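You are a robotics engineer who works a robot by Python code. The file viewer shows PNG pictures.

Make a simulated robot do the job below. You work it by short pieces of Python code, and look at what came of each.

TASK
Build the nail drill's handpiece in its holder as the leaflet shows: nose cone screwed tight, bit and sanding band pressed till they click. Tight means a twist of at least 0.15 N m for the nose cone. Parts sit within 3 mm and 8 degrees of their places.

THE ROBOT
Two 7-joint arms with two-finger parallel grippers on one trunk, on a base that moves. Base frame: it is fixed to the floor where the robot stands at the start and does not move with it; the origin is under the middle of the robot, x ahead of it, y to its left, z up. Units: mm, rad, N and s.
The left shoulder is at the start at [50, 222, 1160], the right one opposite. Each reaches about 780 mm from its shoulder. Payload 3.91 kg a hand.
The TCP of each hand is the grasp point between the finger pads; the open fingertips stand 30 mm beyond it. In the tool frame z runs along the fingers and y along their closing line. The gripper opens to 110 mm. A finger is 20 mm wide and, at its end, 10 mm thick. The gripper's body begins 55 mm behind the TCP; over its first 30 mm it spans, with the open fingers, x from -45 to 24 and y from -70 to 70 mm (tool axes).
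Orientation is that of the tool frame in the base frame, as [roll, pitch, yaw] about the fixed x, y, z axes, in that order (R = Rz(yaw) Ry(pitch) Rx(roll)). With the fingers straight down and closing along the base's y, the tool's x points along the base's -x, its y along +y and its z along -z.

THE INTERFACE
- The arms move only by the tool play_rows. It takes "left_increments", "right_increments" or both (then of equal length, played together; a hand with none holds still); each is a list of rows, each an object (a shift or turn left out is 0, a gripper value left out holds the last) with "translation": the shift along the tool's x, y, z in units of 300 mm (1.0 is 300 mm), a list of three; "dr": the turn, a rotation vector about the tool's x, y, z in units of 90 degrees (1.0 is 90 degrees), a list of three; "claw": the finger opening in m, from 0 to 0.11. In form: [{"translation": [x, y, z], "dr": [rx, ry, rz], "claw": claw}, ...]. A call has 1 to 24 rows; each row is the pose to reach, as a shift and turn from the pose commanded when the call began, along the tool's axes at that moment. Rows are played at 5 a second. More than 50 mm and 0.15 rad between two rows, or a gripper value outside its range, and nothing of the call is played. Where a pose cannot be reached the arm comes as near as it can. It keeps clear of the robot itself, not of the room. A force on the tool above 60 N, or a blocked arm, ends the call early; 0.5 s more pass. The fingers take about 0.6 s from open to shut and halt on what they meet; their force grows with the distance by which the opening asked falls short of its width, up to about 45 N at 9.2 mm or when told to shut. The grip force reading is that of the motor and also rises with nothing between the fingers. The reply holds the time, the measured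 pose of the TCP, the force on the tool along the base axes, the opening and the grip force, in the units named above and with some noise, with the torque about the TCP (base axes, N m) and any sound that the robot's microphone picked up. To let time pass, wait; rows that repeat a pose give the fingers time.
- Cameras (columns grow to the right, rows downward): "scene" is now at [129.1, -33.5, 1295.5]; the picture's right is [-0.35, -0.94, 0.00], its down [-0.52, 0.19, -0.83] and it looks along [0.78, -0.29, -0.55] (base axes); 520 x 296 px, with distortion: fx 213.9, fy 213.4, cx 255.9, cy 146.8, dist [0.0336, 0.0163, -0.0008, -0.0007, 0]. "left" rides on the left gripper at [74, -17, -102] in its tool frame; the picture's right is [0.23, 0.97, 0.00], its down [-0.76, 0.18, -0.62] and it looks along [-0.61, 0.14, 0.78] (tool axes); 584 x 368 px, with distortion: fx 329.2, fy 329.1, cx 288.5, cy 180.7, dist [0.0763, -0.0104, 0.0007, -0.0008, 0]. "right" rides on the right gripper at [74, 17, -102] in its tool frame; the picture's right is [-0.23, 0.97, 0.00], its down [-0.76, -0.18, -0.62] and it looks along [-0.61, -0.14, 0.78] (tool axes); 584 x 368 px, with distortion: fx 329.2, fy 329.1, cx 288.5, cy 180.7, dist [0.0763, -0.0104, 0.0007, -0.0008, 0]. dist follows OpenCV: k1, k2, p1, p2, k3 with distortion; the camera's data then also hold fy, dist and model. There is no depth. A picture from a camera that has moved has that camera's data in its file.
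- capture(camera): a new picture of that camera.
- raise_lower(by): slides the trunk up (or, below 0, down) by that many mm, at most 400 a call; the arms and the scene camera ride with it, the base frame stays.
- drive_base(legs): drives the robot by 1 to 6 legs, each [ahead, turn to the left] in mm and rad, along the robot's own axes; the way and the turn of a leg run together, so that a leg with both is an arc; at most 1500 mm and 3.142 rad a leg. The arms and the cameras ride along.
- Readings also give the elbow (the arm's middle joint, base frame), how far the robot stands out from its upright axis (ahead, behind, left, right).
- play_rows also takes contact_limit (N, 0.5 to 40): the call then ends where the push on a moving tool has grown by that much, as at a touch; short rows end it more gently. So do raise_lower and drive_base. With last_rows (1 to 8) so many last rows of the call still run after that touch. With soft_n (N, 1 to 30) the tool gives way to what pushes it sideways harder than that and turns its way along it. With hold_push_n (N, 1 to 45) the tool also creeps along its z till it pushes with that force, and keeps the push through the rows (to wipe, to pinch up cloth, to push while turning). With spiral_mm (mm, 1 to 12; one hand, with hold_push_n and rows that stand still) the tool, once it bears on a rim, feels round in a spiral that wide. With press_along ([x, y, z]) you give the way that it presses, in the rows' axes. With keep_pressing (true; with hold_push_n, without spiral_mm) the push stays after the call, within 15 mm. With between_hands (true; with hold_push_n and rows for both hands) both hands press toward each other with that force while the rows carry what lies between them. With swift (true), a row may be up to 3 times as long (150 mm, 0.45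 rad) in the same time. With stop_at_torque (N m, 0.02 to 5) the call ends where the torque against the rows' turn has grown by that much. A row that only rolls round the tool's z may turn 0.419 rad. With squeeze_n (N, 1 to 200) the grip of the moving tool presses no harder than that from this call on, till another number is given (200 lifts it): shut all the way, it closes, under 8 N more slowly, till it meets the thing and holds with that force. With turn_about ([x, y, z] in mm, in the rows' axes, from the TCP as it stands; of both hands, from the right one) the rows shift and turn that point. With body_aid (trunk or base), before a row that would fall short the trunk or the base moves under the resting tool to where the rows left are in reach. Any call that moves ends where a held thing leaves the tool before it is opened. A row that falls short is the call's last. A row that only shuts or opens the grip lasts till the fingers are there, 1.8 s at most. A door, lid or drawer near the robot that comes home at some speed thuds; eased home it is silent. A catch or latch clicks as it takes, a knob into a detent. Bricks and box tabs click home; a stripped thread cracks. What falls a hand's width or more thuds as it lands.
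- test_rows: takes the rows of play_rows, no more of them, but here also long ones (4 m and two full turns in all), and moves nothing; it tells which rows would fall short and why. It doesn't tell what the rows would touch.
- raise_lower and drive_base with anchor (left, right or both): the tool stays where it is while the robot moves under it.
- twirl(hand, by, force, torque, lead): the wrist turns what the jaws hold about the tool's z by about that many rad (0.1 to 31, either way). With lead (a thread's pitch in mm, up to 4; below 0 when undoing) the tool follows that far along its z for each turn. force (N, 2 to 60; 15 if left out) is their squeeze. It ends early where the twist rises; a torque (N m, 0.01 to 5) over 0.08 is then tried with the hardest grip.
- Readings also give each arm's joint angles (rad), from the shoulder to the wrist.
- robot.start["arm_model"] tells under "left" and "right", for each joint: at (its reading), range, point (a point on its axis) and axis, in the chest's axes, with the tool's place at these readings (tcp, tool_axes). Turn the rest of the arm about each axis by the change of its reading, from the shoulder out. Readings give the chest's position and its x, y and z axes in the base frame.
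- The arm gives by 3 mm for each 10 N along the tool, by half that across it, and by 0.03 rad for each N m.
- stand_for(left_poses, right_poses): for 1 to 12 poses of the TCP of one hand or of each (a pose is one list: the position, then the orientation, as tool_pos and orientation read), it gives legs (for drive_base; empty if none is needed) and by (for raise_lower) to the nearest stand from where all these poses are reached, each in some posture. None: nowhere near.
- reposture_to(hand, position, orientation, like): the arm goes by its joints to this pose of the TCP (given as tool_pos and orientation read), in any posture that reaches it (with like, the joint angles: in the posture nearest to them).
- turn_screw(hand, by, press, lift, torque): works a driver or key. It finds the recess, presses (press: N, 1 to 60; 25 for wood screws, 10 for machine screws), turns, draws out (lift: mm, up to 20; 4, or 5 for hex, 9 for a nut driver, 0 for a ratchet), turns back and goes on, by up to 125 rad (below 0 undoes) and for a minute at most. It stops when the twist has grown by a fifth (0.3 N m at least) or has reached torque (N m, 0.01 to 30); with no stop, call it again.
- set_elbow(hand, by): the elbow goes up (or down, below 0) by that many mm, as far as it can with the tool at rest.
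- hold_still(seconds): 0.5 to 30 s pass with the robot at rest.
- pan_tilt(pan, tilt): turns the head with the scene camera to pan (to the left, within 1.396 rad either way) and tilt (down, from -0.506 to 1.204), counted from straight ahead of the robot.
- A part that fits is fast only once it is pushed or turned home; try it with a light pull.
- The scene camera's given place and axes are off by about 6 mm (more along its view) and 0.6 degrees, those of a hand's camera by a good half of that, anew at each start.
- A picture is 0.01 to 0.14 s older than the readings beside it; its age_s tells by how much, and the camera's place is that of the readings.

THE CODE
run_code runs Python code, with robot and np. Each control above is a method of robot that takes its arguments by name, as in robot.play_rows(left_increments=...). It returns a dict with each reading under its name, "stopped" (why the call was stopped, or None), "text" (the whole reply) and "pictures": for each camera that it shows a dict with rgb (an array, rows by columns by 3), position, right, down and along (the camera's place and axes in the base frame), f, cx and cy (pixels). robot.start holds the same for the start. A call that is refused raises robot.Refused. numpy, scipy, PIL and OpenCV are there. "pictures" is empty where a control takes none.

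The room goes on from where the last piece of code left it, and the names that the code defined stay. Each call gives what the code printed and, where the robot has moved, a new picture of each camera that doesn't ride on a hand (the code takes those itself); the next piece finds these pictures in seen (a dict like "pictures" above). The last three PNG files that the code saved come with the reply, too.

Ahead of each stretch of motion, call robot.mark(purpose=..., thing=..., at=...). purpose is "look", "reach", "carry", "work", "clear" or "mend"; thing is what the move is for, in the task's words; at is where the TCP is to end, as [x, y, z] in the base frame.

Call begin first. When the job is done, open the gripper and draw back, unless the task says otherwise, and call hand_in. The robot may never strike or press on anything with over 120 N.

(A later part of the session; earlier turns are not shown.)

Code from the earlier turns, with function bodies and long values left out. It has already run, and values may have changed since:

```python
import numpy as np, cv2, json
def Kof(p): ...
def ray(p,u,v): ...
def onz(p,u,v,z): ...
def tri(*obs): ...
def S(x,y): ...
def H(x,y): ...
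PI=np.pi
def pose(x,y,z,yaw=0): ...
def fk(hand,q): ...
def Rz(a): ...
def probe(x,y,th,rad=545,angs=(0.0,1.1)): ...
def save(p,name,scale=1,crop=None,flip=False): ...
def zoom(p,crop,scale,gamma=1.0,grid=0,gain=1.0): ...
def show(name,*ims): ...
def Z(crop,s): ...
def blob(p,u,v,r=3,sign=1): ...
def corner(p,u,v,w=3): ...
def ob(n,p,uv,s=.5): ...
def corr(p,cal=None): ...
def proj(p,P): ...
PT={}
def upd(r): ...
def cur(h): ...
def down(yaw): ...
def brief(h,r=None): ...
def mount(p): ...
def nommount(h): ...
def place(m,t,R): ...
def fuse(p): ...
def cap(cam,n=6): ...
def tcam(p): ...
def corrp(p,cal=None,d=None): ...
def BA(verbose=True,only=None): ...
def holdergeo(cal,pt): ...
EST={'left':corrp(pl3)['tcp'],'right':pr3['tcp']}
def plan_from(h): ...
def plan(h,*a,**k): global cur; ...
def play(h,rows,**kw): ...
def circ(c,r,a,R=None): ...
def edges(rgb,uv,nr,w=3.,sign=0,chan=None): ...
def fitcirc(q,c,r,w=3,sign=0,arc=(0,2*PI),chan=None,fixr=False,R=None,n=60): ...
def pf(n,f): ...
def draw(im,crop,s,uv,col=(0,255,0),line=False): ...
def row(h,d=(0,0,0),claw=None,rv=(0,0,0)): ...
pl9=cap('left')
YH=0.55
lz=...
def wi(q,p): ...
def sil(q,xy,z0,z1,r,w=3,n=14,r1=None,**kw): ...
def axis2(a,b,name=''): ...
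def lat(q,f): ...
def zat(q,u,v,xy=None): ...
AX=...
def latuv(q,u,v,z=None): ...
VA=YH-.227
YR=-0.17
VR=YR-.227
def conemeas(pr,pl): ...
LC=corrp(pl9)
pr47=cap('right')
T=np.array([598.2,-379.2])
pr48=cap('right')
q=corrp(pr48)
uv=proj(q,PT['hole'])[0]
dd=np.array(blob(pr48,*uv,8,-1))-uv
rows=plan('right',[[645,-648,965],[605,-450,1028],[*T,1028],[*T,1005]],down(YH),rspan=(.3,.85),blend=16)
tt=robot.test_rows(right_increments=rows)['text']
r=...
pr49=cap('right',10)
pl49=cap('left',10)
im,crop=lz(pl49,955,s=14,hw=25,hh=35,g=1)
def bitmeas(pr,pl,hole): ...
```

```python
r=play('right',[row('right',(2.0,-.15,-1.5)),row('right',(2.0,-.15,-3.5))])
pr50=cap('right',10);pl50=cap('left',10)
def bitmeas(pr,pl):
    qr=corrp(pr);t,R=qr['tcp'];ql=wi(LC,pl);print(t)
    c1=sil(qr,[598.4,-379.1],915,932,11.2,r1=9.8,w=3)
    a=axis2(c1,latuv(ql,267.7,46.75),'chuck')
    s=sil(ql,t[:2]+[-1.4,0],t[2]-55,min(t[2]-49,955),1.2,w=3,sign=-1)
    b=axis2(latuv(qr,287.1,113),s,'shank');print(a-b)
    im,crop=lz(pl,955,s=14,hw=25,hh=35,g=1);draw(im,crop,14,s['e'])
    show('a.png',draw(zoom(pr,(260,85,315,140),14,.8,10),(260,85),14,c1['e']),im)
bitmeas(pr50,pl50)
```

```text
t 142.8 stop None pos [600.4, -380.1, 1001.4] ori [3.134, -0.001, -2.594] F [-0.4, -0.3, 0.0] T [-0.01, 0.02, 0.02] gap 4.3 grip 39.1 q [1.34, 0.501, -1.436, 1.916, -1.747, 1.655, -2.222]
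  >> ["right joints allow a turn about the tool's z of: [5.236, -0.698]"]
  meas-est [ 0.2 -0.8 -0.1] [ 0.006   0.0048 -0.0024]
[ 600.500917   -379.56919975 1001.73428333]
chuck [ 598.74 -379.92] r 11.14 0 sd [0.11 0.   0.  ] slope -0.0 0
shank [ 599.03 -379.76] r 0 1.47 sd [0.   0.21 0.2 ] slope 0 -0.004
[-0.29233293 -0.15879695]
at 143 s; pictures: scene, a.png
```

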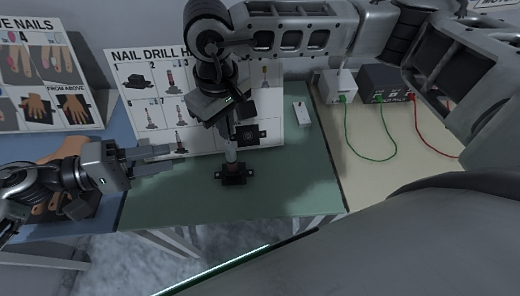

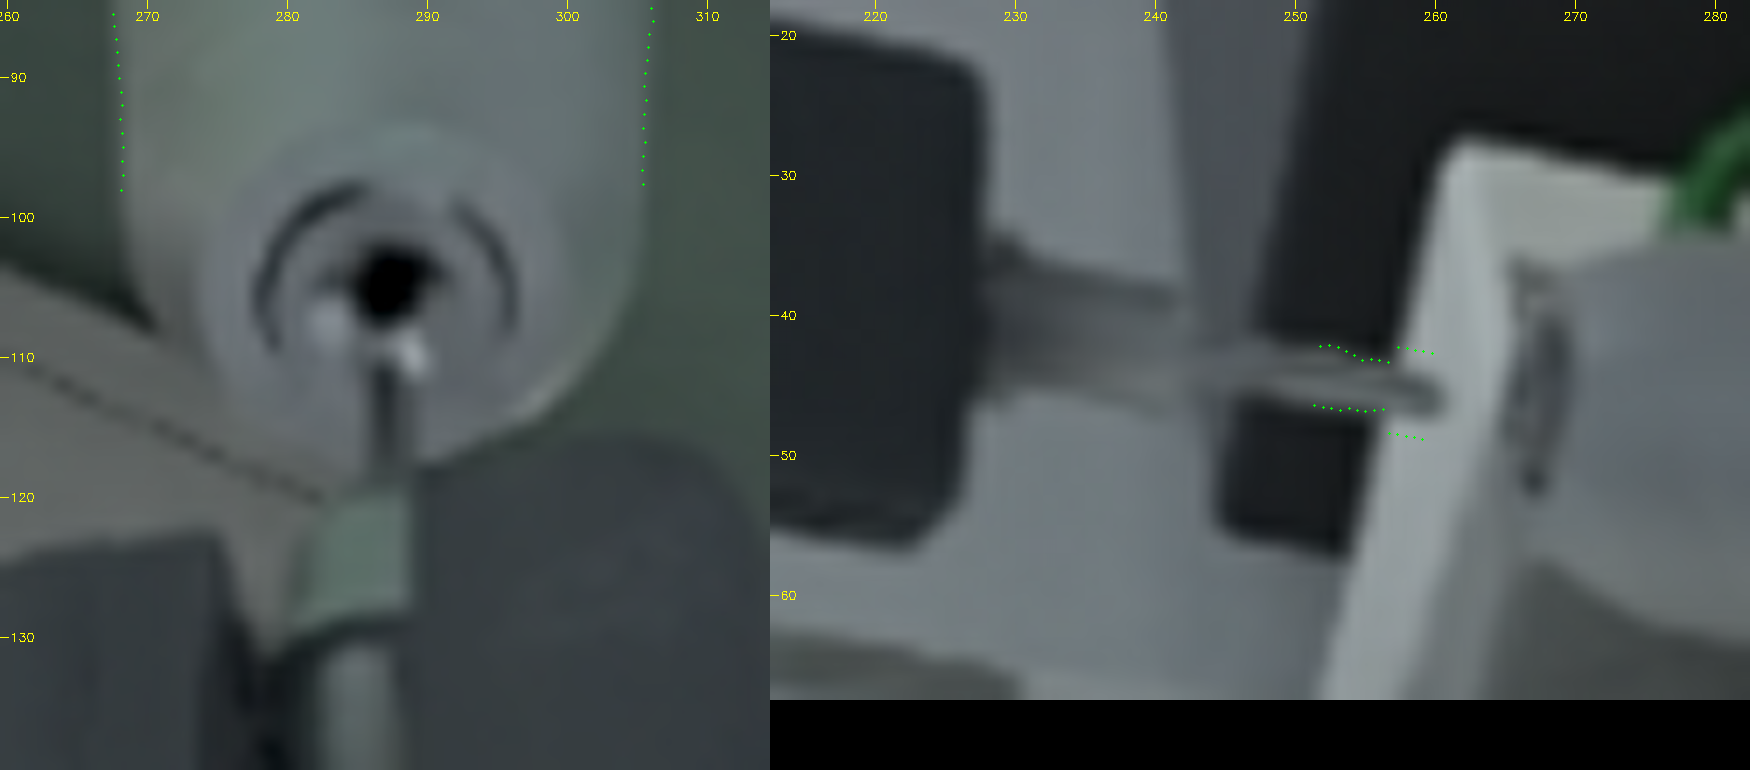

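```python
d=np.array([-.2,-.1,0])
r=play('right',[row('right',d+[0,0,-z]) for z in (2,4,6,8,10,12,14,16,18,20,22)],contact_limit=5)
pr51=cap('right');pl51=cap('left')
im,crop=lz(pl51,945,s=14,hw=25,hh=35,g=1);show('a.png',zoom(pr51,(255,85,325,165),10,.8,10),im)
```

```text
t 145.6 stop stopped in row 11 (right hand): the force on the tool changed by as much as was asked; the commanded pose now lies on the row's line, as far along as the tool got pos [600.9, -380.3, 983.1] ori [3.132, -0.001, -2.594] F [-1.6, -0.3, 0.9] T [-0.02, 0.04, -0.02] gap 4.3 grip 38.6 q [1.309, 0.504, -1.461, 1.906, -1.785, 1.623, -2.234]
  >> ["right joints allow a turn about the tool's z of: [5.411, -0.698]", 'heard: snap', "stopped in row 11 (right hand): the force on the tool changed by as much as was asked; the commanded pose now lies on the row's line, as far along as the tool got"]
  meas-est [0. 0. 0.] [0. 0. 0.]
at 146 s; pictures: scene, a.png
```

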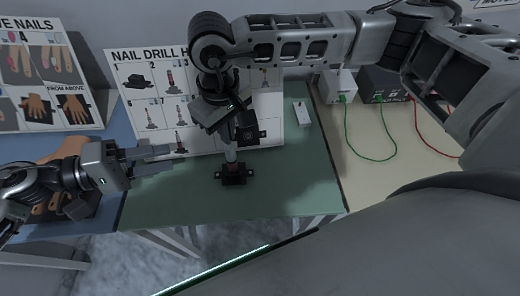

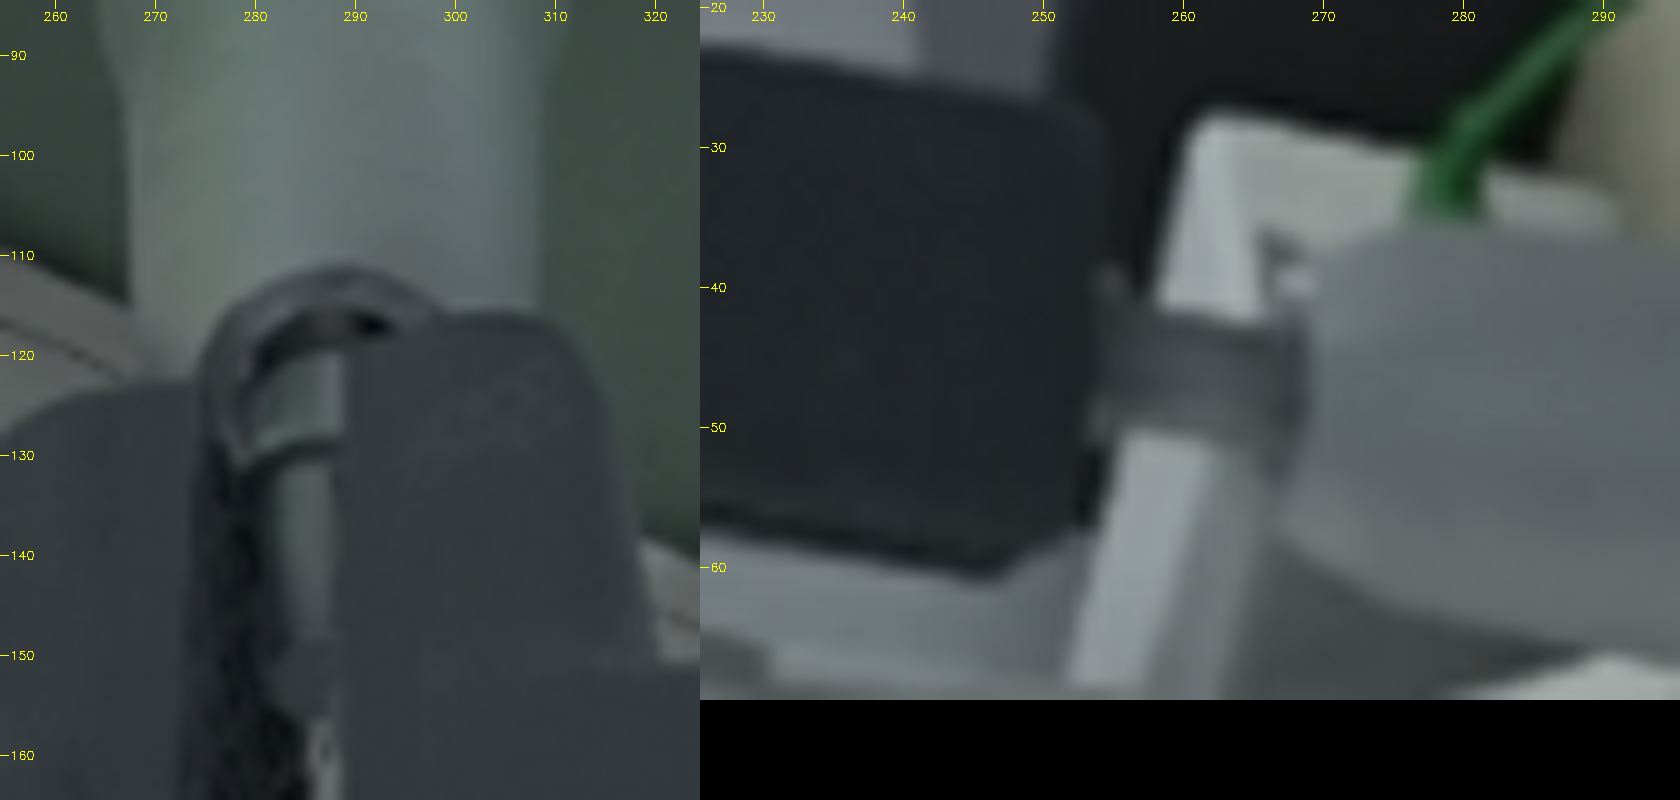

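```python
EST['right']=(pr51['tcp'][0],down(YH))
robot.mark(purpose='work',thing='bit, light pull and press home',at=[*AX,983])
r=play('right',[row('right',(-.5,0,z)) for z in (1.5,3,3)],contact_limit=3)
pl52=cap('left')
show('a.png',np.vstack([lz(p,900,s=8,hw=32,hh=95,g=.8)[0] for p in (pl51,pl52)]))
```

```text
t 146.4 stop None pos [600.2, -379.0, 985.2] ori [3.132, -0.001, -2.594] F [-0.1, 0.4, -1.7] T [-0.02, -0.02, 0.02] gap 4.3 grip 38.2 q [1.314, 0.503, -1.459, 1.906, -1.78, 1.627, -2.232]
  >> ["right joints allow a turn about the tool's z of: [5.236, -0.698]"]
  meas-est [-0.1  0.7 -0.7] [ 0.0077  0.0059 -0.0024]
at 146 s; pictures: scene, a.png
```

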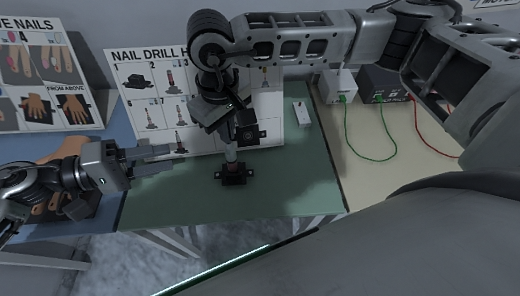

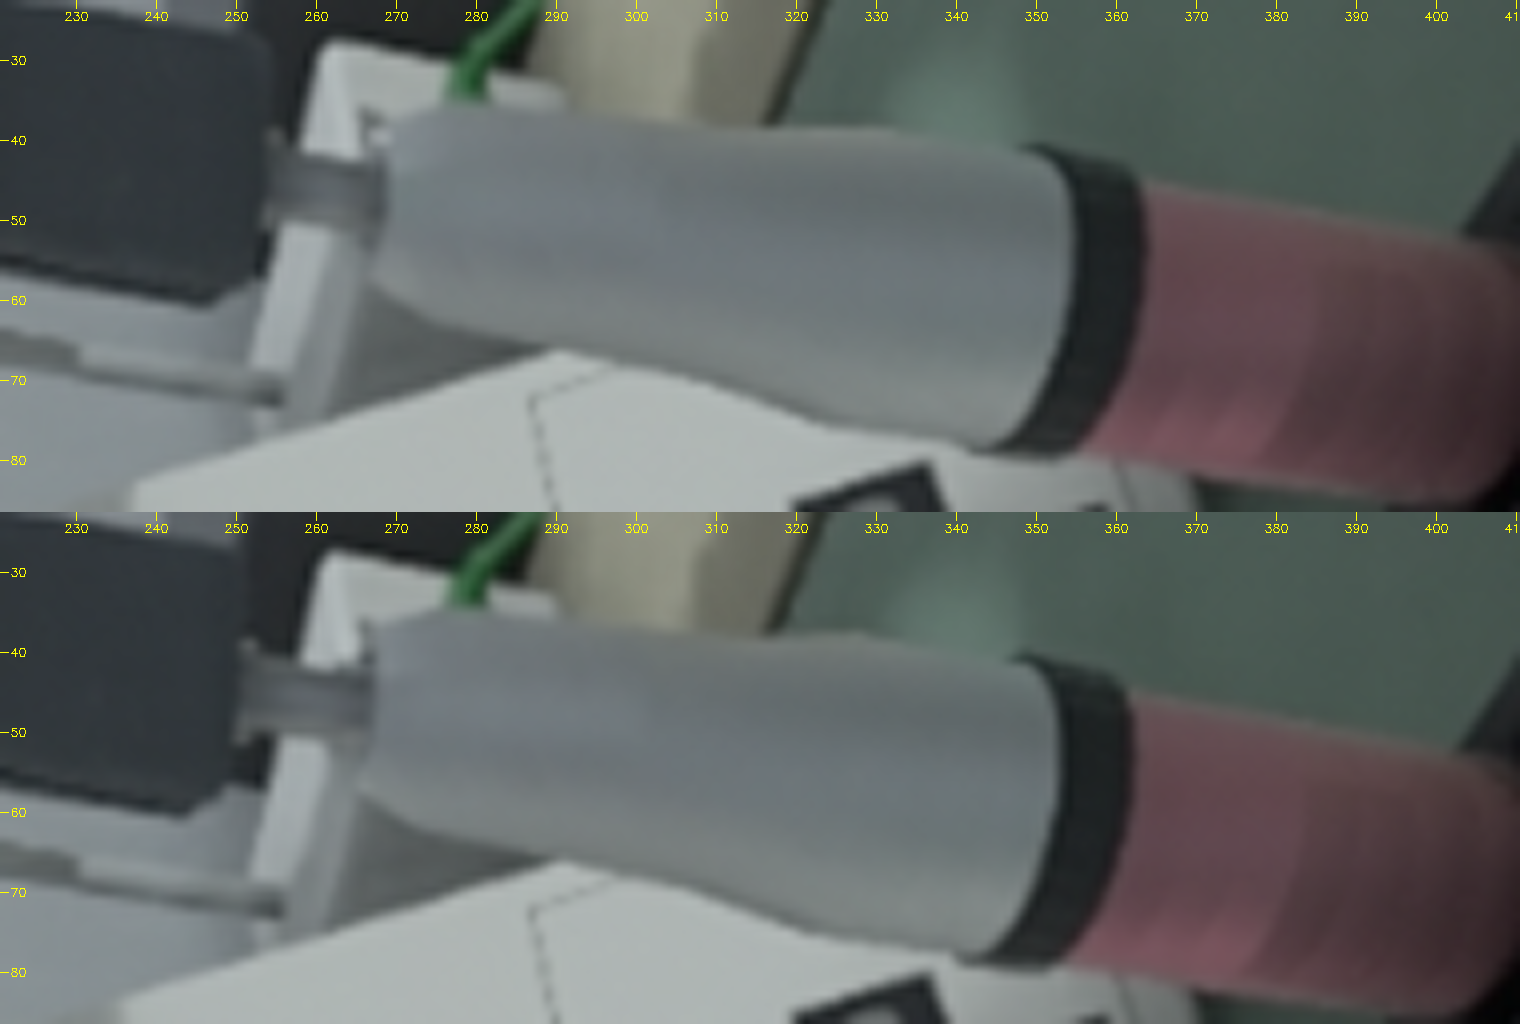

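```python
r=play('right',[row('right',(-.3,0,-z)) for z in (1.5,2.5,3.5,4.5)],contact_limit=4)
p=cap('right');EST['right']=(p['tcp'][0],down(YH));t0=EST['right'][0]
robot.mark(purpose='clear',thing='bit',at=[*AX,1015])
r=play('right',[row('right',claw=24)])
rows=plan('right',[t0+[0,0,36],[602,-440,1015],[655,-650,950],[783.2,-660.6,882],[783.2,-660.6,856]],down(YR),claw=20,rspan=(.07,.55),cspan=(.3,.7),blend=18)
tt=robot.test_rows(right_increments=rows)['text'];print(len(rows),tt)
if 'every row' in tt:
    robot.mark(purpose='reach',thing='sanding band',at=[783.2,-660.6,834])
    r=play('right',rows);print(r['right_elbow'],r['chest position'])
pr53=cap('right');pl53=cap('left',10)
im,crop=lz(pl53,950,s=14,hw=25,hh=35,g=1);show('a.png',zoom(pr53,(250,55,330,165),9,1.,10,1.3),im)
```

```text
t 147.5 stop None pos [598.8, -379.4, 983.0] ori [3.132, 0.001, -2.594] F [0.6, 0.4, 1.3] T [-0.01, -0.06, 0.02] gap 4.3 grip 38.5 q [1.309, 0.504, -1.463, 1.909, -1.789, 1.621, -2.231]
  >> ["right joints allow a turn about the tool's z of: [5.411, -0.698]"]
  meas-est [-1.2  0.3  1.6] [ 0.0087  0.0042 -0.0024]
t 148.1 stop None pos [599.2, -380.8, 982.8] ori [3.14, -0.008, -2.594] F [-0.4, -0.7, -0.6] T [-0.01, -0.01, 0.0] gap 24.2 grip 0.0 q [1.309, 0.499, -1.466, 1.904, -1.789, 1.627, -2.229]
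  >> ['left_mean force: [-0.17, 0.02, -0.31]', 'right_mean force: [0.37, 0.38, 0.48]', "right joints allow a turn about the tool's z of: [5.411, -0.698]"]
  meas-est [-0.4 -1.3 -0.8] [-0.0028  0.0077 -0.0024]
14 every row is in reach
t 151.5 stop None pos [781.7, -661.9, 853.3] ori [3.14, -0.002, 2.974] F [0.0, -1.0, 1.0] T [-0.01, -0.04, 0.01] gap 21.6 grip 0.0 q [1.133, 0.689, -1.384, 0.883, -1.77, 1.285, -2.707]
  >> ["right joints allow a turn about the tool's z of: [5.76, -0.175]"]
  meas-est [-1.5 -1.3 -2.7] [0.0019 0.0017 0.0024]
[513.0, -715.3, 1125.5] [213.4, -340.7, 1228.7]
at 152 s; pictures: scene, a.png
```

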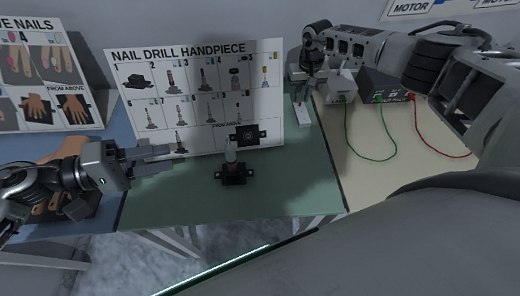

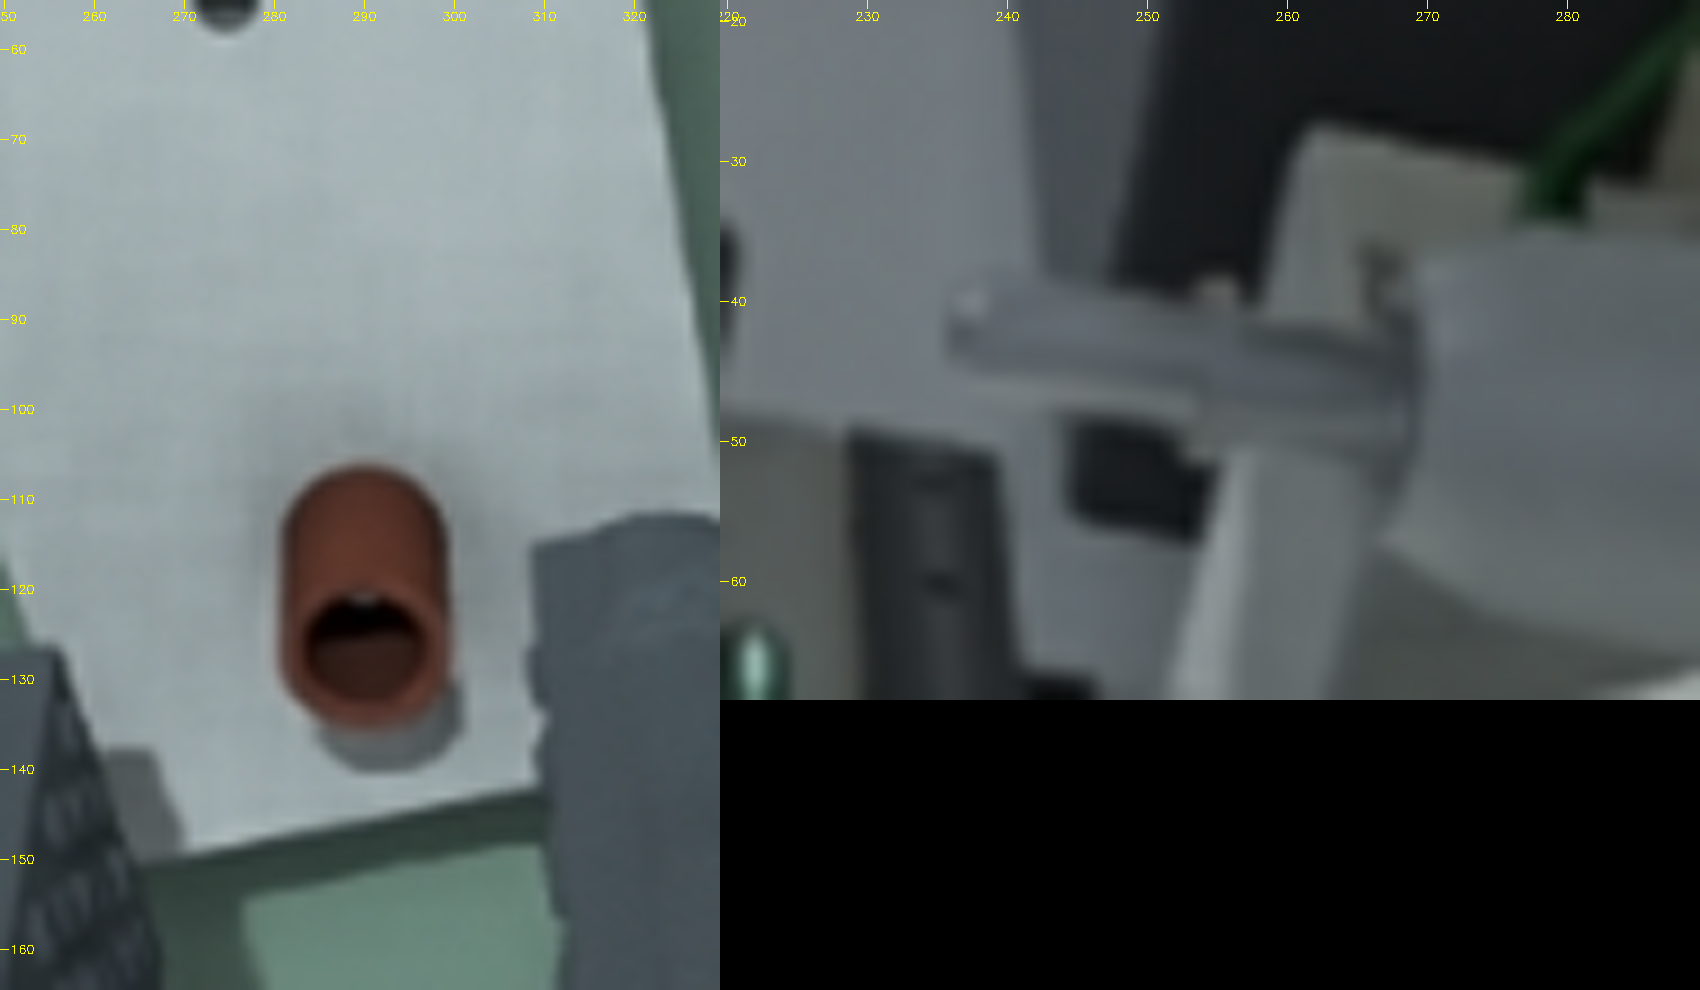

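```python
RC=[-2,1,1]
q=corrp(pr53);f=fitcirc(q,onz(q,290.2,126.8,812),3.3,w=1.5,sign=1);pf('bore',f);ob('band',pr53,f['uv'],.3)
_=BA(only=['band']);LC=corrp(pl9)
q=corrp(pr53);b=PT['band'];t,R=q['tcp'];print(t,R.inv().apply(b-t))
pf('outer',fitcirc(q,b,4.4,arc=(VR-1.6,VR+1.6),chan=RC));pf('bottom',fitcirc(q,[*b[:2],799],4.4,arc=(VR+PI-1.4,VR+PI+1.4),sign=1))
print('bit top',zat(LC,235.6,42.3),'collar top',zat(LC,253,44.6))
d=np.r_[b[:2]-t[:2],0]*.7;dz=b[2]+22.5-t[2];print(d,dz)
r=play('right',[row('right',d+[0,0,dz*k],claw=c) for k,c in ((.3,20),(.75,17),(1,17))])
pr54=cap('right');q=corrp(pr54);f=fitcirc(q,b,3.3,w=4,sign=1);pf('bore',f);print(q['tcp'][0],q['tcp'][1].inv().apply(f['c']-q['tcp'][0]))
show('a.png',zoom(pr54,(250,100,330,180),11,1.,10,1.3))
```

```text
bore [ 783.   -660.33  812.  ] r 3.27 uv [290.  126.8] rms 0.03
scene [  2.6   4.5 -14.8] [-0.6   0.5   0.32] +- [1.7 2.  1.1] [0.19 0.15 0.11]
left [ 0.6 -1.4 -8.4] [0.03 0.14 0.02] +- [0.3 0.5 0.5] [0.11 0.09 0.07]
right [ 1.1 -4.   2.9] [ 0.04 -0.12 -0.15] +- [0.3 0.4 0.5] [0.09 0.11 0.07]
fg [-0.36  1.05  0.16] [0.09 0.16 0.6 ] [[0.5, -0.8], [-1.0, 0.3], [-0.4, -0.5], [0.1, -0.0], [-0.3, 2.3], [0.5, 0.2], [0.4, -0.3], [0.1, -0.1], [-0.2, -0.5], [-0.1, 0.2], [0.6, -0.1], [-0.4, -0.2], [-0.1, 0.4], [0.4, -0.0], [0.2, 0.7], [-0.5, -0.3]]
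band [ 783.  -660.5  812.2] [0.9 0.4 1.2] [('r', 0.0, -0.1), ('s', -0.2, -0.1), ('r', 0.0, 0.2), ('r', -0.2, -0.1), ('r', -0.2, 0.2), ('r', 0.4, -0.4), ('r', -0.0, 0.0)]
[ 782.2926054  -661.74492741  853.98152643] [-0.51279023  1.2590917  41.79298536]
outer [ 783.16 -660.54  812.19] r 4.6 uv [290.1 127.2] rms 0.01
bottom [ 783.36 -660.71  799.  ] r 4.62 uv [289.9 114.7] rms 0.02
bit top [ 599.6 -379.5  964.6] collar top [ 599.  -379.7  951.7]
[0.46317311 0.85816413 0.        ] -19.29187870958208
t 152.5 stop None pos [784.8, -660.8, 833.8] ori [3.14, -0.002, 2.976] F [0.2, 0.2, 0.3] T [-0.01, 0.02, 0.0] gap 17.7 grip 0.0 q [1.105, 0.644, -1.388, 0.803, -1.768, 1.244, -2.742]
  >> ["right joints allow a turn about the tool's z of: [5.76, -0.175]"]
  meas-est [ 1.1 -1.1 -2.9] [0.0019 0.0017 0.0044]
bore [ 784.77 -660.87  812.19] r 4.06 uv [285.1 150.4] rms 0.19
[ 784.66766983 -659.97544898  834.0572956 ] [-0.29664403 -0.88904302 21.8659247 ]
at 153 s; pictures: scene, a.png
```

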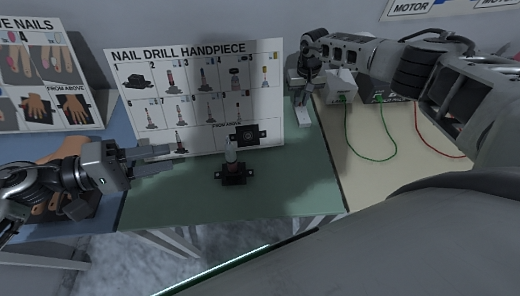

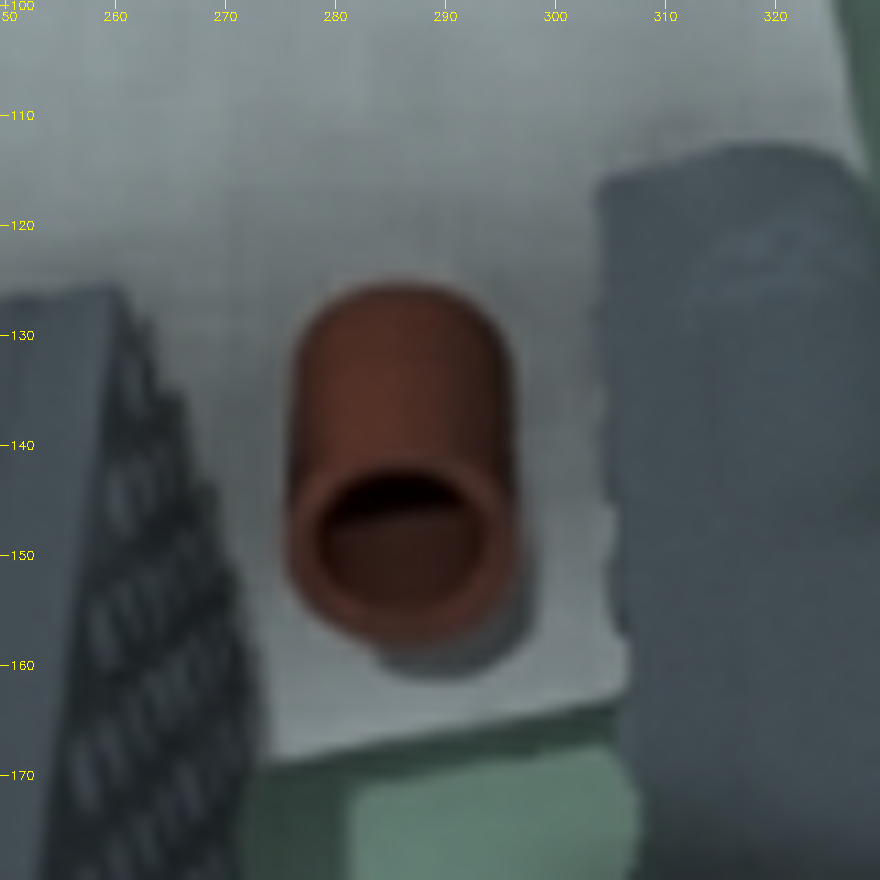

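```python
r=play('right',[row('right',claw=0)],squeeze_n=16)
pr55=cap('right')
if 7<r['right_finger_gap']<10.5:
    T=np.array([599.9,-379.4])
    robot.mark(purpose='carry',thing='sanding band onto the bit',at=[*T,988])
    r=play('right',[row('right',(0,0,z)) for z in (4,11,22,36,45)])
    rows=plan('right',[[655,-650,968],[606,-450,1030],[*T,1030],[*T,1007]],down(YH),rspan=(.35,.87),blend=16)
    tt=robot.test_rows(right_increments=rows)['text'];print(len(rows),tt)
    if 'every row' in tt and r['right_finger_gap']>7 and not r['stopped']:
        r=play('right',rows)
pr56=cap('right',10);pl56=cap('left',10)
im,crop=lz(pl56,962,s=14,hw=25,hh=35,g=1);show('a.png',zoom(pr56,(255,85,325,165),11,.8,10),im)
```

```text
t 153.7 stop None pos [783.2, -659.8, 833.2] ori [3.14, -0.002, 2.976] F [-0.1, -0.1, 0.2] T [-0.01, -0.02, -0.04] gap 8.3 grip 29.0 q [1.107, 0.646, -1.388, 0.808, -1.768, 1.246, -2.74]
  >> ['left_mean force: [-0.03, 0.15, 0.0]', 'right_mean force: [-0.4, 0.08, 0.0]', "right joints allow a turn about the tool's z of: [5.76, -0.175]"]
  meas-est [-0.5 -0.1 -3.5] [0.0019 0.0017 0.0044]
t 155.1 stop None pos [783.4, -660.9, 878.1] ori [3.14, -0.002, 2.976] F [0.4, -0.7, 0.2] T [0.03, -0.02, 0.0] gap 8.3 grip 29.5 q [1.171, 0.724, -1.381, 0.951, -1.768, 1.335, -2.677]
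  >> ["right joints allow a turn about the tool's z of: [5.76, -0.349]"]
  meas-est [-0.3 -1.2 -3.6] [0.0019 0.0017 0.0044]
13 every row is in reach
t 158.1 stop None pos [600.5, -379.6, 1003.8] ori [-3.139, -0.002, -2.592] F [0.6, -0.6, 0.0] T [0.0, -0.01, 0.0] gap 8.3 grip 29.4 q [1.349, 0.499, -1.44, 1.918, -1.745, 1.66, -2.218]
  >> ["right joints allow a turn about the tool's z of: [5.236, -0.698]"]
  meas-est [ 0.6 -0.2 -3.2] [-0.0033  0.0004 -0.0004]
at 158 s; pictures: scene, a.png
```

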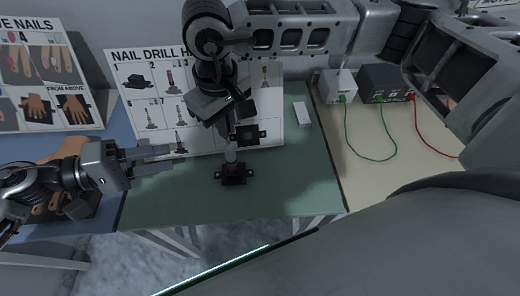

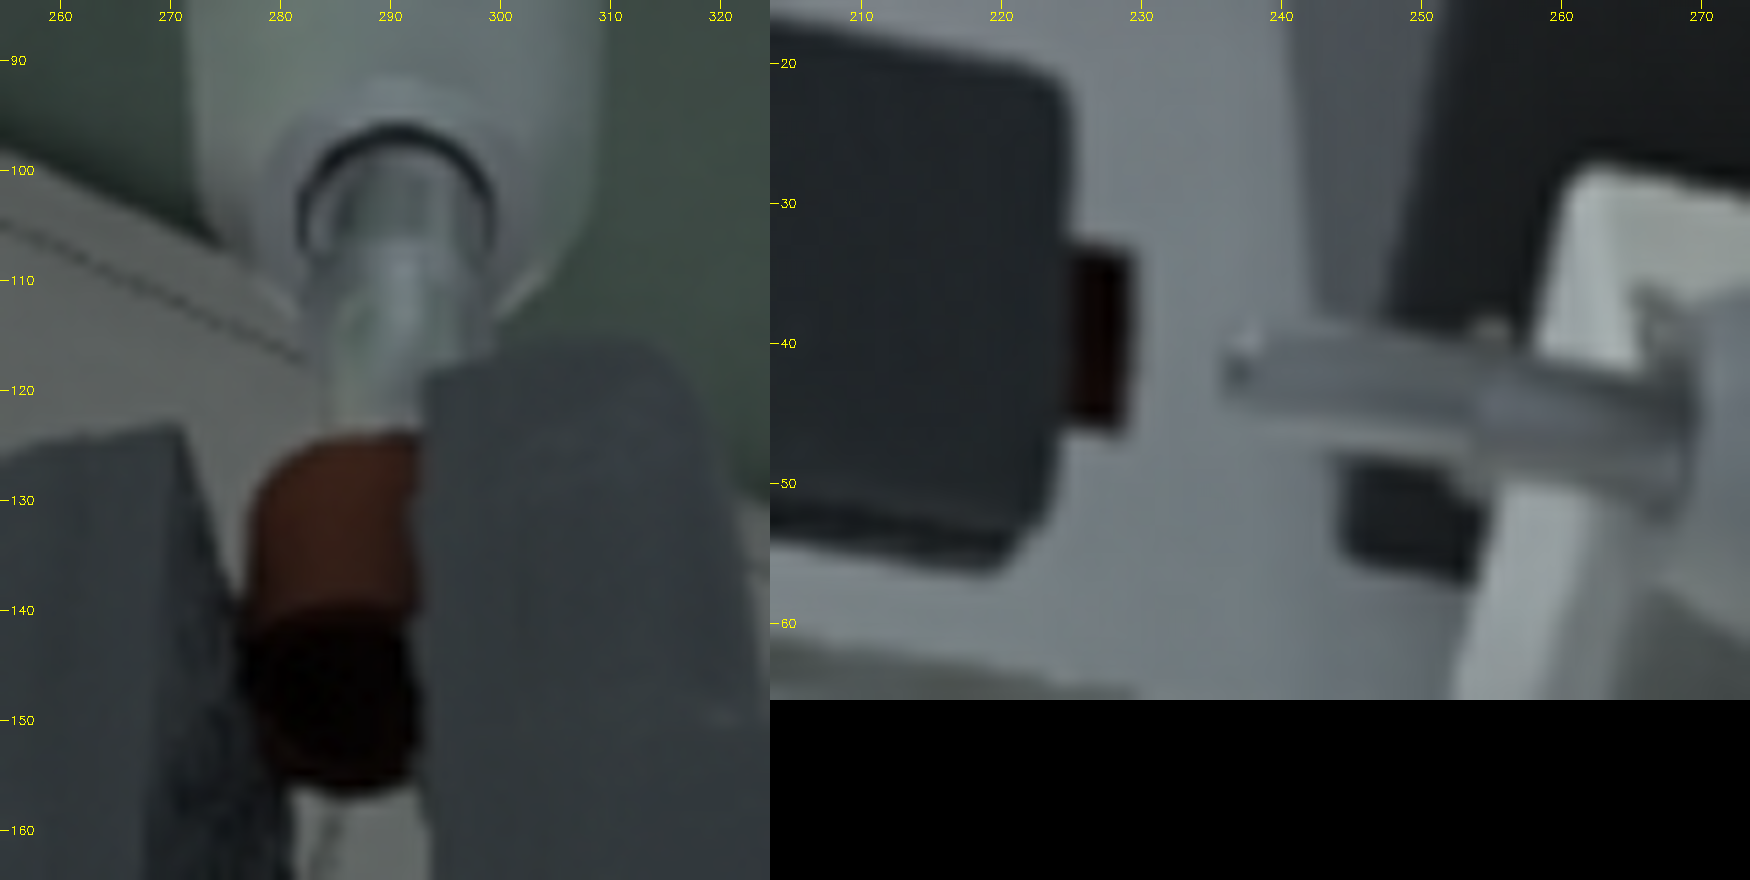

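```python
def bandmeas(pr,pl):
    qr=corrp(pr);t,R=qr['tcp'];ql=wi(LC,pl);print(t)
    c1=sil(qr,[599,-379.3],915,932,11.2,r1=9.8,w=4)
    fc=fitcirc(qr,[599,-379.3,940.3],4.7,arc=(VA+PI-1.7,VA+PI+1.7),w=4,sign=1);pf('nose hole',fc)
    dl=sil(ql,[599.2,-379.6],953,956.5,3,w=2,sign=-1)
    a=axis2(c1,dl,'drum');axis2(lat(qr,fc),latuv(ql,236.5,42.1),'drum')
    fb=fitcirc(qr,onz(qr,286.6,133.5,t[2]-35),4.55,arc=(VA+PI-.5,VA+PI+1.6),w=2,sign=1,fixr=True);pf('band bottom',fb)
    bl=sil(ql,t[:2]+[-1.6,-.3],t[2]-34.3,t[2]-33,4.5,w=3,sign=1,n=6)
    b=axis2(lat(qr,fb),bl,'band');print(a-b)
    im,crop=lz(pl,962,s=14,hw=25,hh=35,g=1);draw(im,crop,14,np.vstack([dl['e'],bl['e']]))
    show('a.png',draw(zoom(pr,(260,85,315,145),14,.8,10),(260,85),14,np.vstack([c1['e'],fb['e'],fc['e']])),im)
bandmeas(pr56,pl56)
```

```text
[ 600.31476887 -379.54961698 1003.69246021]
nose hole [ 599.02 -378.38  940.3 ] r 4.83 uv [290.6 104.5] rms 0.03
drum [ 598.57 -378.62] r 11.25 3.13 sd [0.06 0.   0.   0.  ] slope 0.002 0.027
drum [ 598.87 -378.44] r 4.83 0 sd [0.03 0.  ] slope 0 0
band bottom [ 599.87 -379.82  968.69] r 4.55 uv [287.  132.8] rms 0.02
band [ 599.12 -380.05] r 4.55 4.41 sd [0.02 0.   0.07] slope 0 0.005
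[-0.54552879  1.43578734]
at 158 s; pictures: a.png
```

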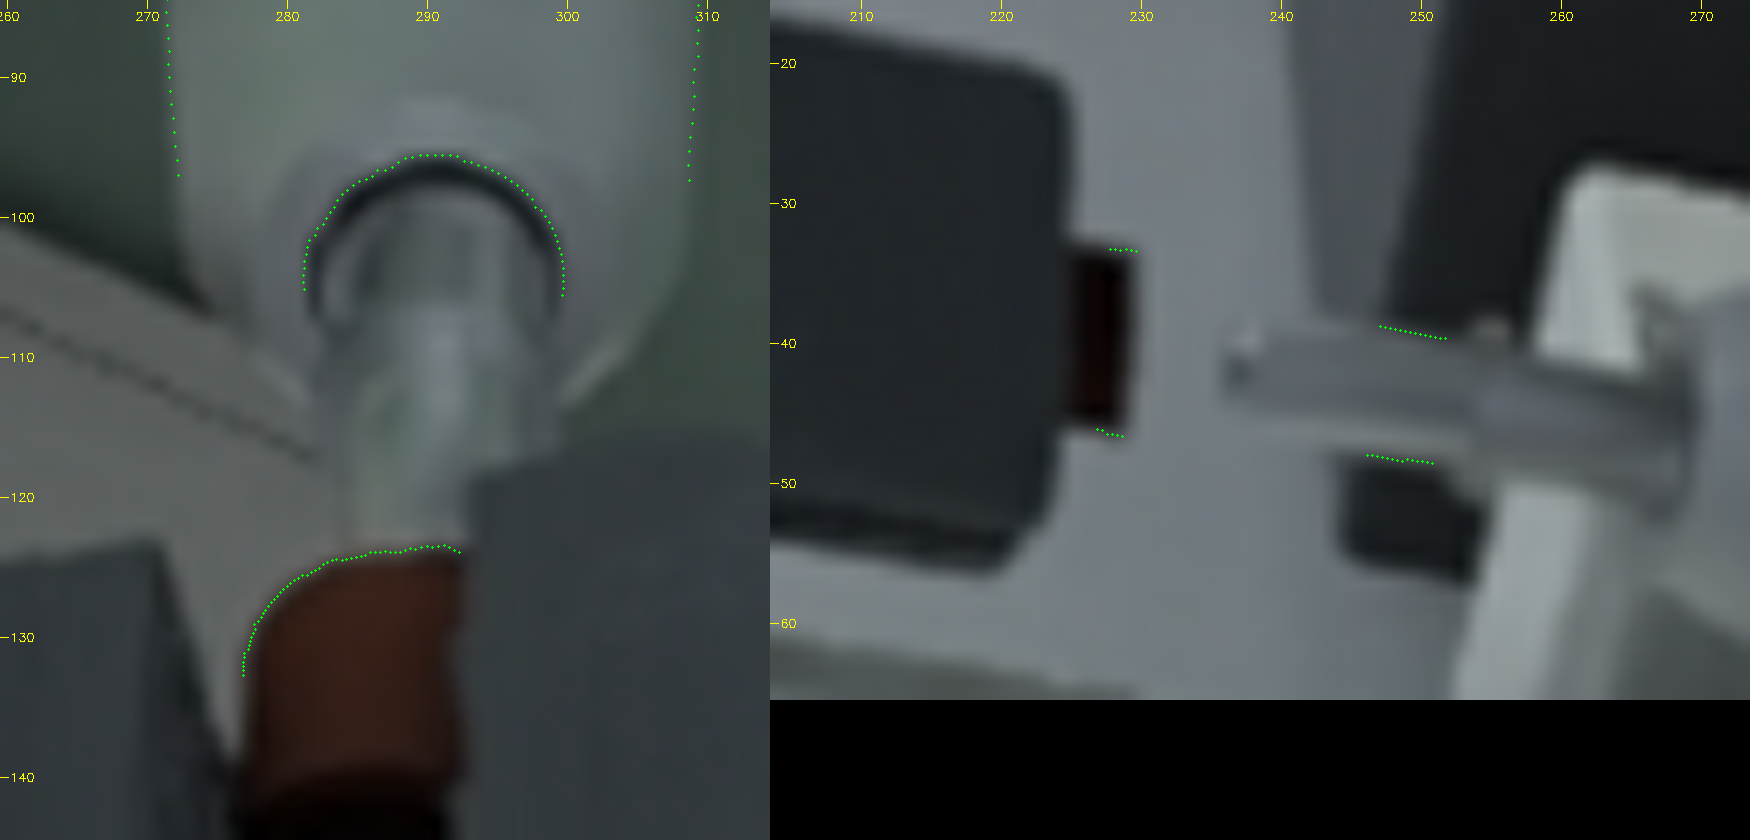

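```python
r=play('right',[row('right',(-.3,1.2,-1)),row('right',(-.3,1.2,-2.5))])
pr57=cap('right',10);pl57=cap('left',10);bandmeas(pr57,pl57)
```

```text
t 158.7 stop None pos [599.9, -378.2, 1001.5] ori [-3.141, 0.001, -2.592] F [-0.6, 0.5, -0.1] T [0.01, -0.03, 0.03] gap 8.3 grip 29.4 q [1.346, 0.497, -1.443, 1.918, -1.751, 1.656, -2.215]
  >> ["right joints allow a turn about the tool's z of: [5.236, -0.698]"]
  meas-est [ 0.3 -0.  -3. ] [ 0.     -0.0012 -0.0004]
[ 600.31078667 -377.99109293 1001.83890821]
nose hole [ 599.64 -378.27  940.3 ] r 4.77 uv [287.5 106.2] rms 0.03
drum [ 598.73 -378.63] r 11.2 3.14 sd [0.11 0.16 0.   0.  ] slope 0.001 0.025
drum [ 598.9 -378.5] r 4.77 0 sd [0.03 0.  ] slope 0 0
band bottom [ 600.02 -378.27  966.84] r 4.55 uv [286.8 133. ] rms 0.01
band [ 598.59 -378.71] r 4.55 4.43 sd [0.01 0.   0.07] slope 0 0.005
[0.1344837  0.07799913]
at 159 s; pictures: scene, a.png
```

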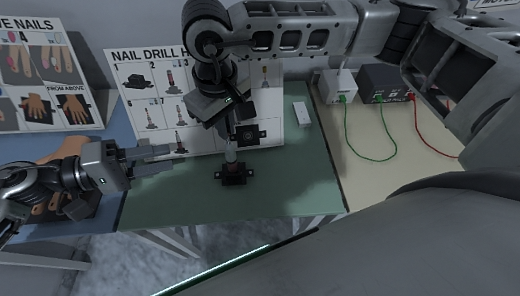

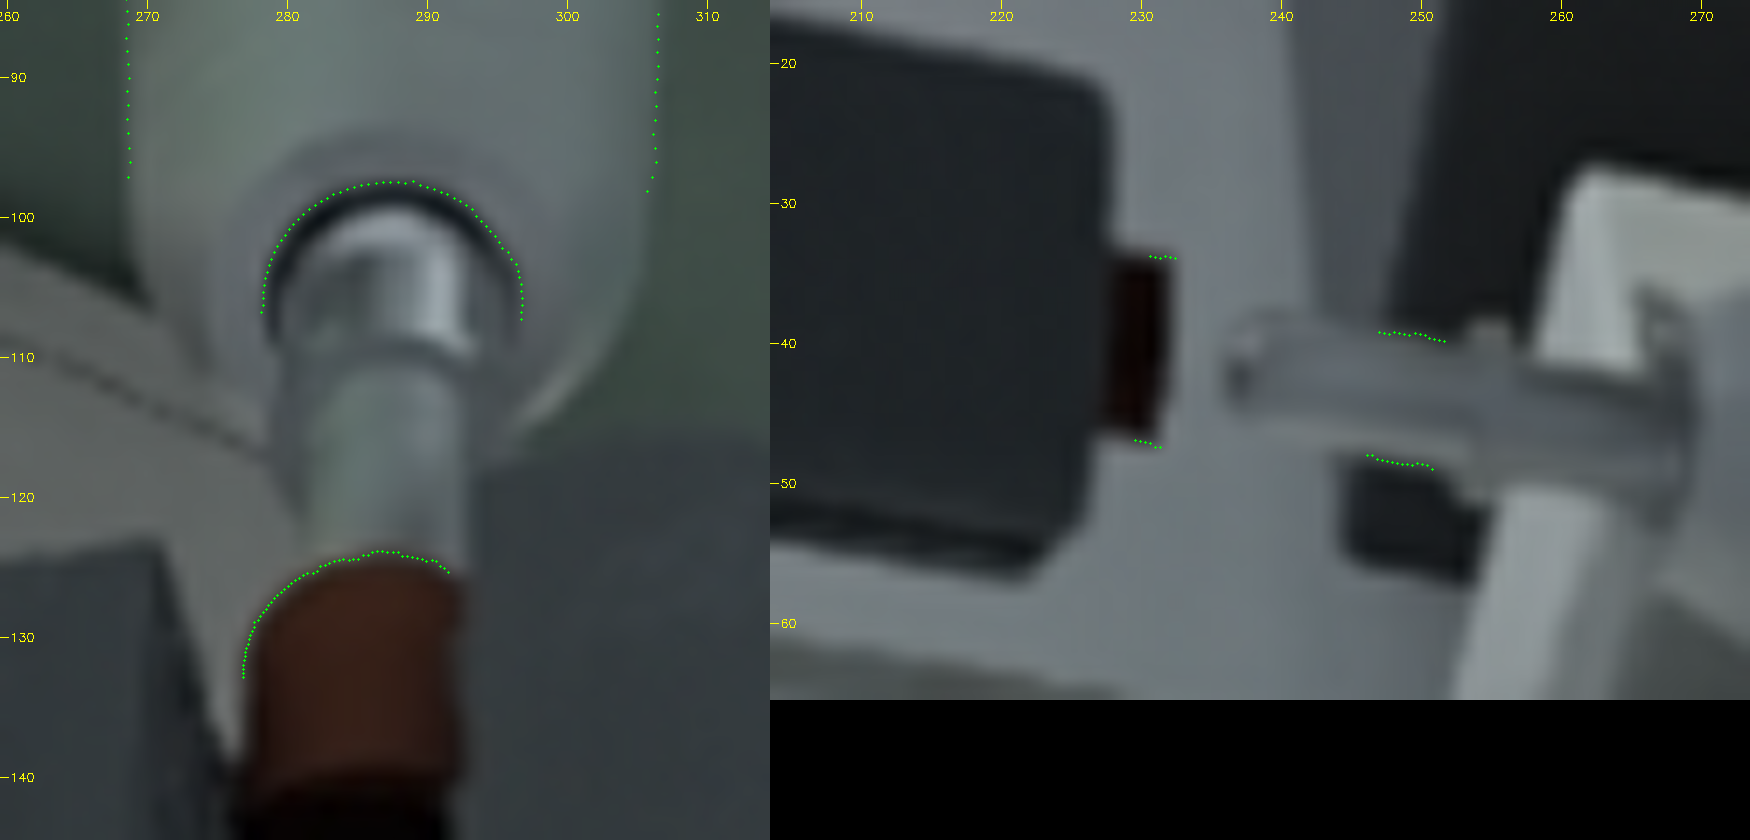

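```python
robot.mark(purpose='work',thing='sanding band, pressed till it clicks',at=[*AX,986])
d=np.array([.2,.05,0])
r=play('right',[row('right',d+[0,0,-z]) for z in (1.5,3,5,7,9,11,13,15,17,19,21)],contact_limit=6)
pr58=cap('right');pl58=cap('left')
im,crop=lz(pl58,950,s=14,hw=25,hh=35,g=.8);show('a.png',zoom(pr58,(255,85,325,165),10,.7,10),im)
```

```text
t 161.6 stop stopped in row 11 (right hand): the force on the tool changed by as much as was asked; the commanded pose now lies on the row's line, as far along as the tool got pos [598.7, -378.1, 985.5] ori [-3.141, 0.001, -2.594] F [-0.7, 0.3, 2.5] T [0.01, 0.01, -0.01] gap 8.3 grip 29.3 q [1.319, 0.496, -1.466, 1.908, -1.785, 1.63, -2.224]
  >> ["right joints allow a turn about the tool's z of: [5.236, -0.698]", 'heard: snap', "stopped in row 11 (right hand): the force on the tool changed by as much as was asked; the commanded pose now lies on the row's line, as far along as the tool got"]
  meas-est [0. 0. 0.] [0. 0. 0.]
at 162 s; pictures: scene, a.png
```

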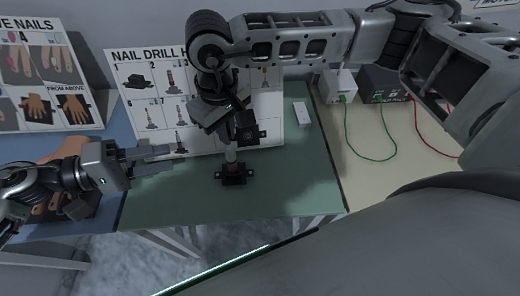

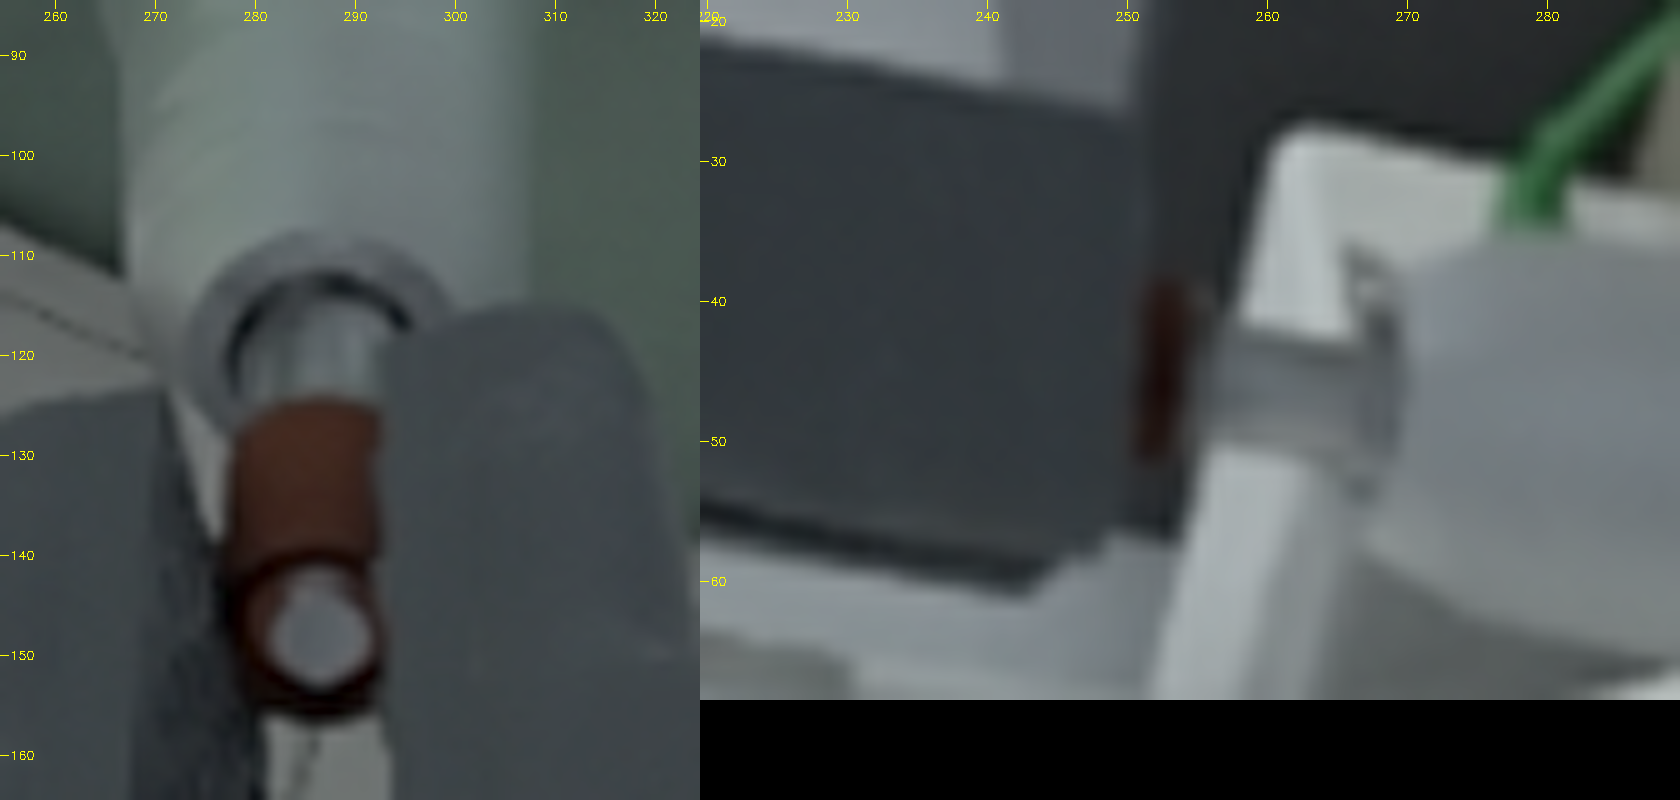

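```python
EST['right']=(pr58['tcp'][0],down(YH))
r=play('right',[row('right',(0,0,z)) for z in (1.5,3.2,3.2)],contact_limit=4)
pl59=cap('left');pr59=cap('right')
show('a.png',np.vstack([lz(p,905,s=8,hw=32,hh=75,g=.8)[0] for p in (pl58,pl59)]),np.vstack([zoom(p,(255,100,320,164),8,.7,10) for p in (pr58,pr59)]))
```

```text
t 162.4 stop None pos [599.3, -377.7, 988.0] ori [-3.14, -0.002, -2.592] F [-0.2, 0.5, -1.7] T [0.01, 0.02, 0.01] gap 8.3 grip 29.6 q [1.325, 0.496, -1.463, 1.911, -1.778, 1.635, -2.222]
  >> ["right joints allow a turn about the tool's z of: [5.236, -0.698]"]
  meas-est [-0.3  0.2 -1. ] [-0.0024  0.0009 -0.0004]
at 162 s; pictures: scene, a.png
```

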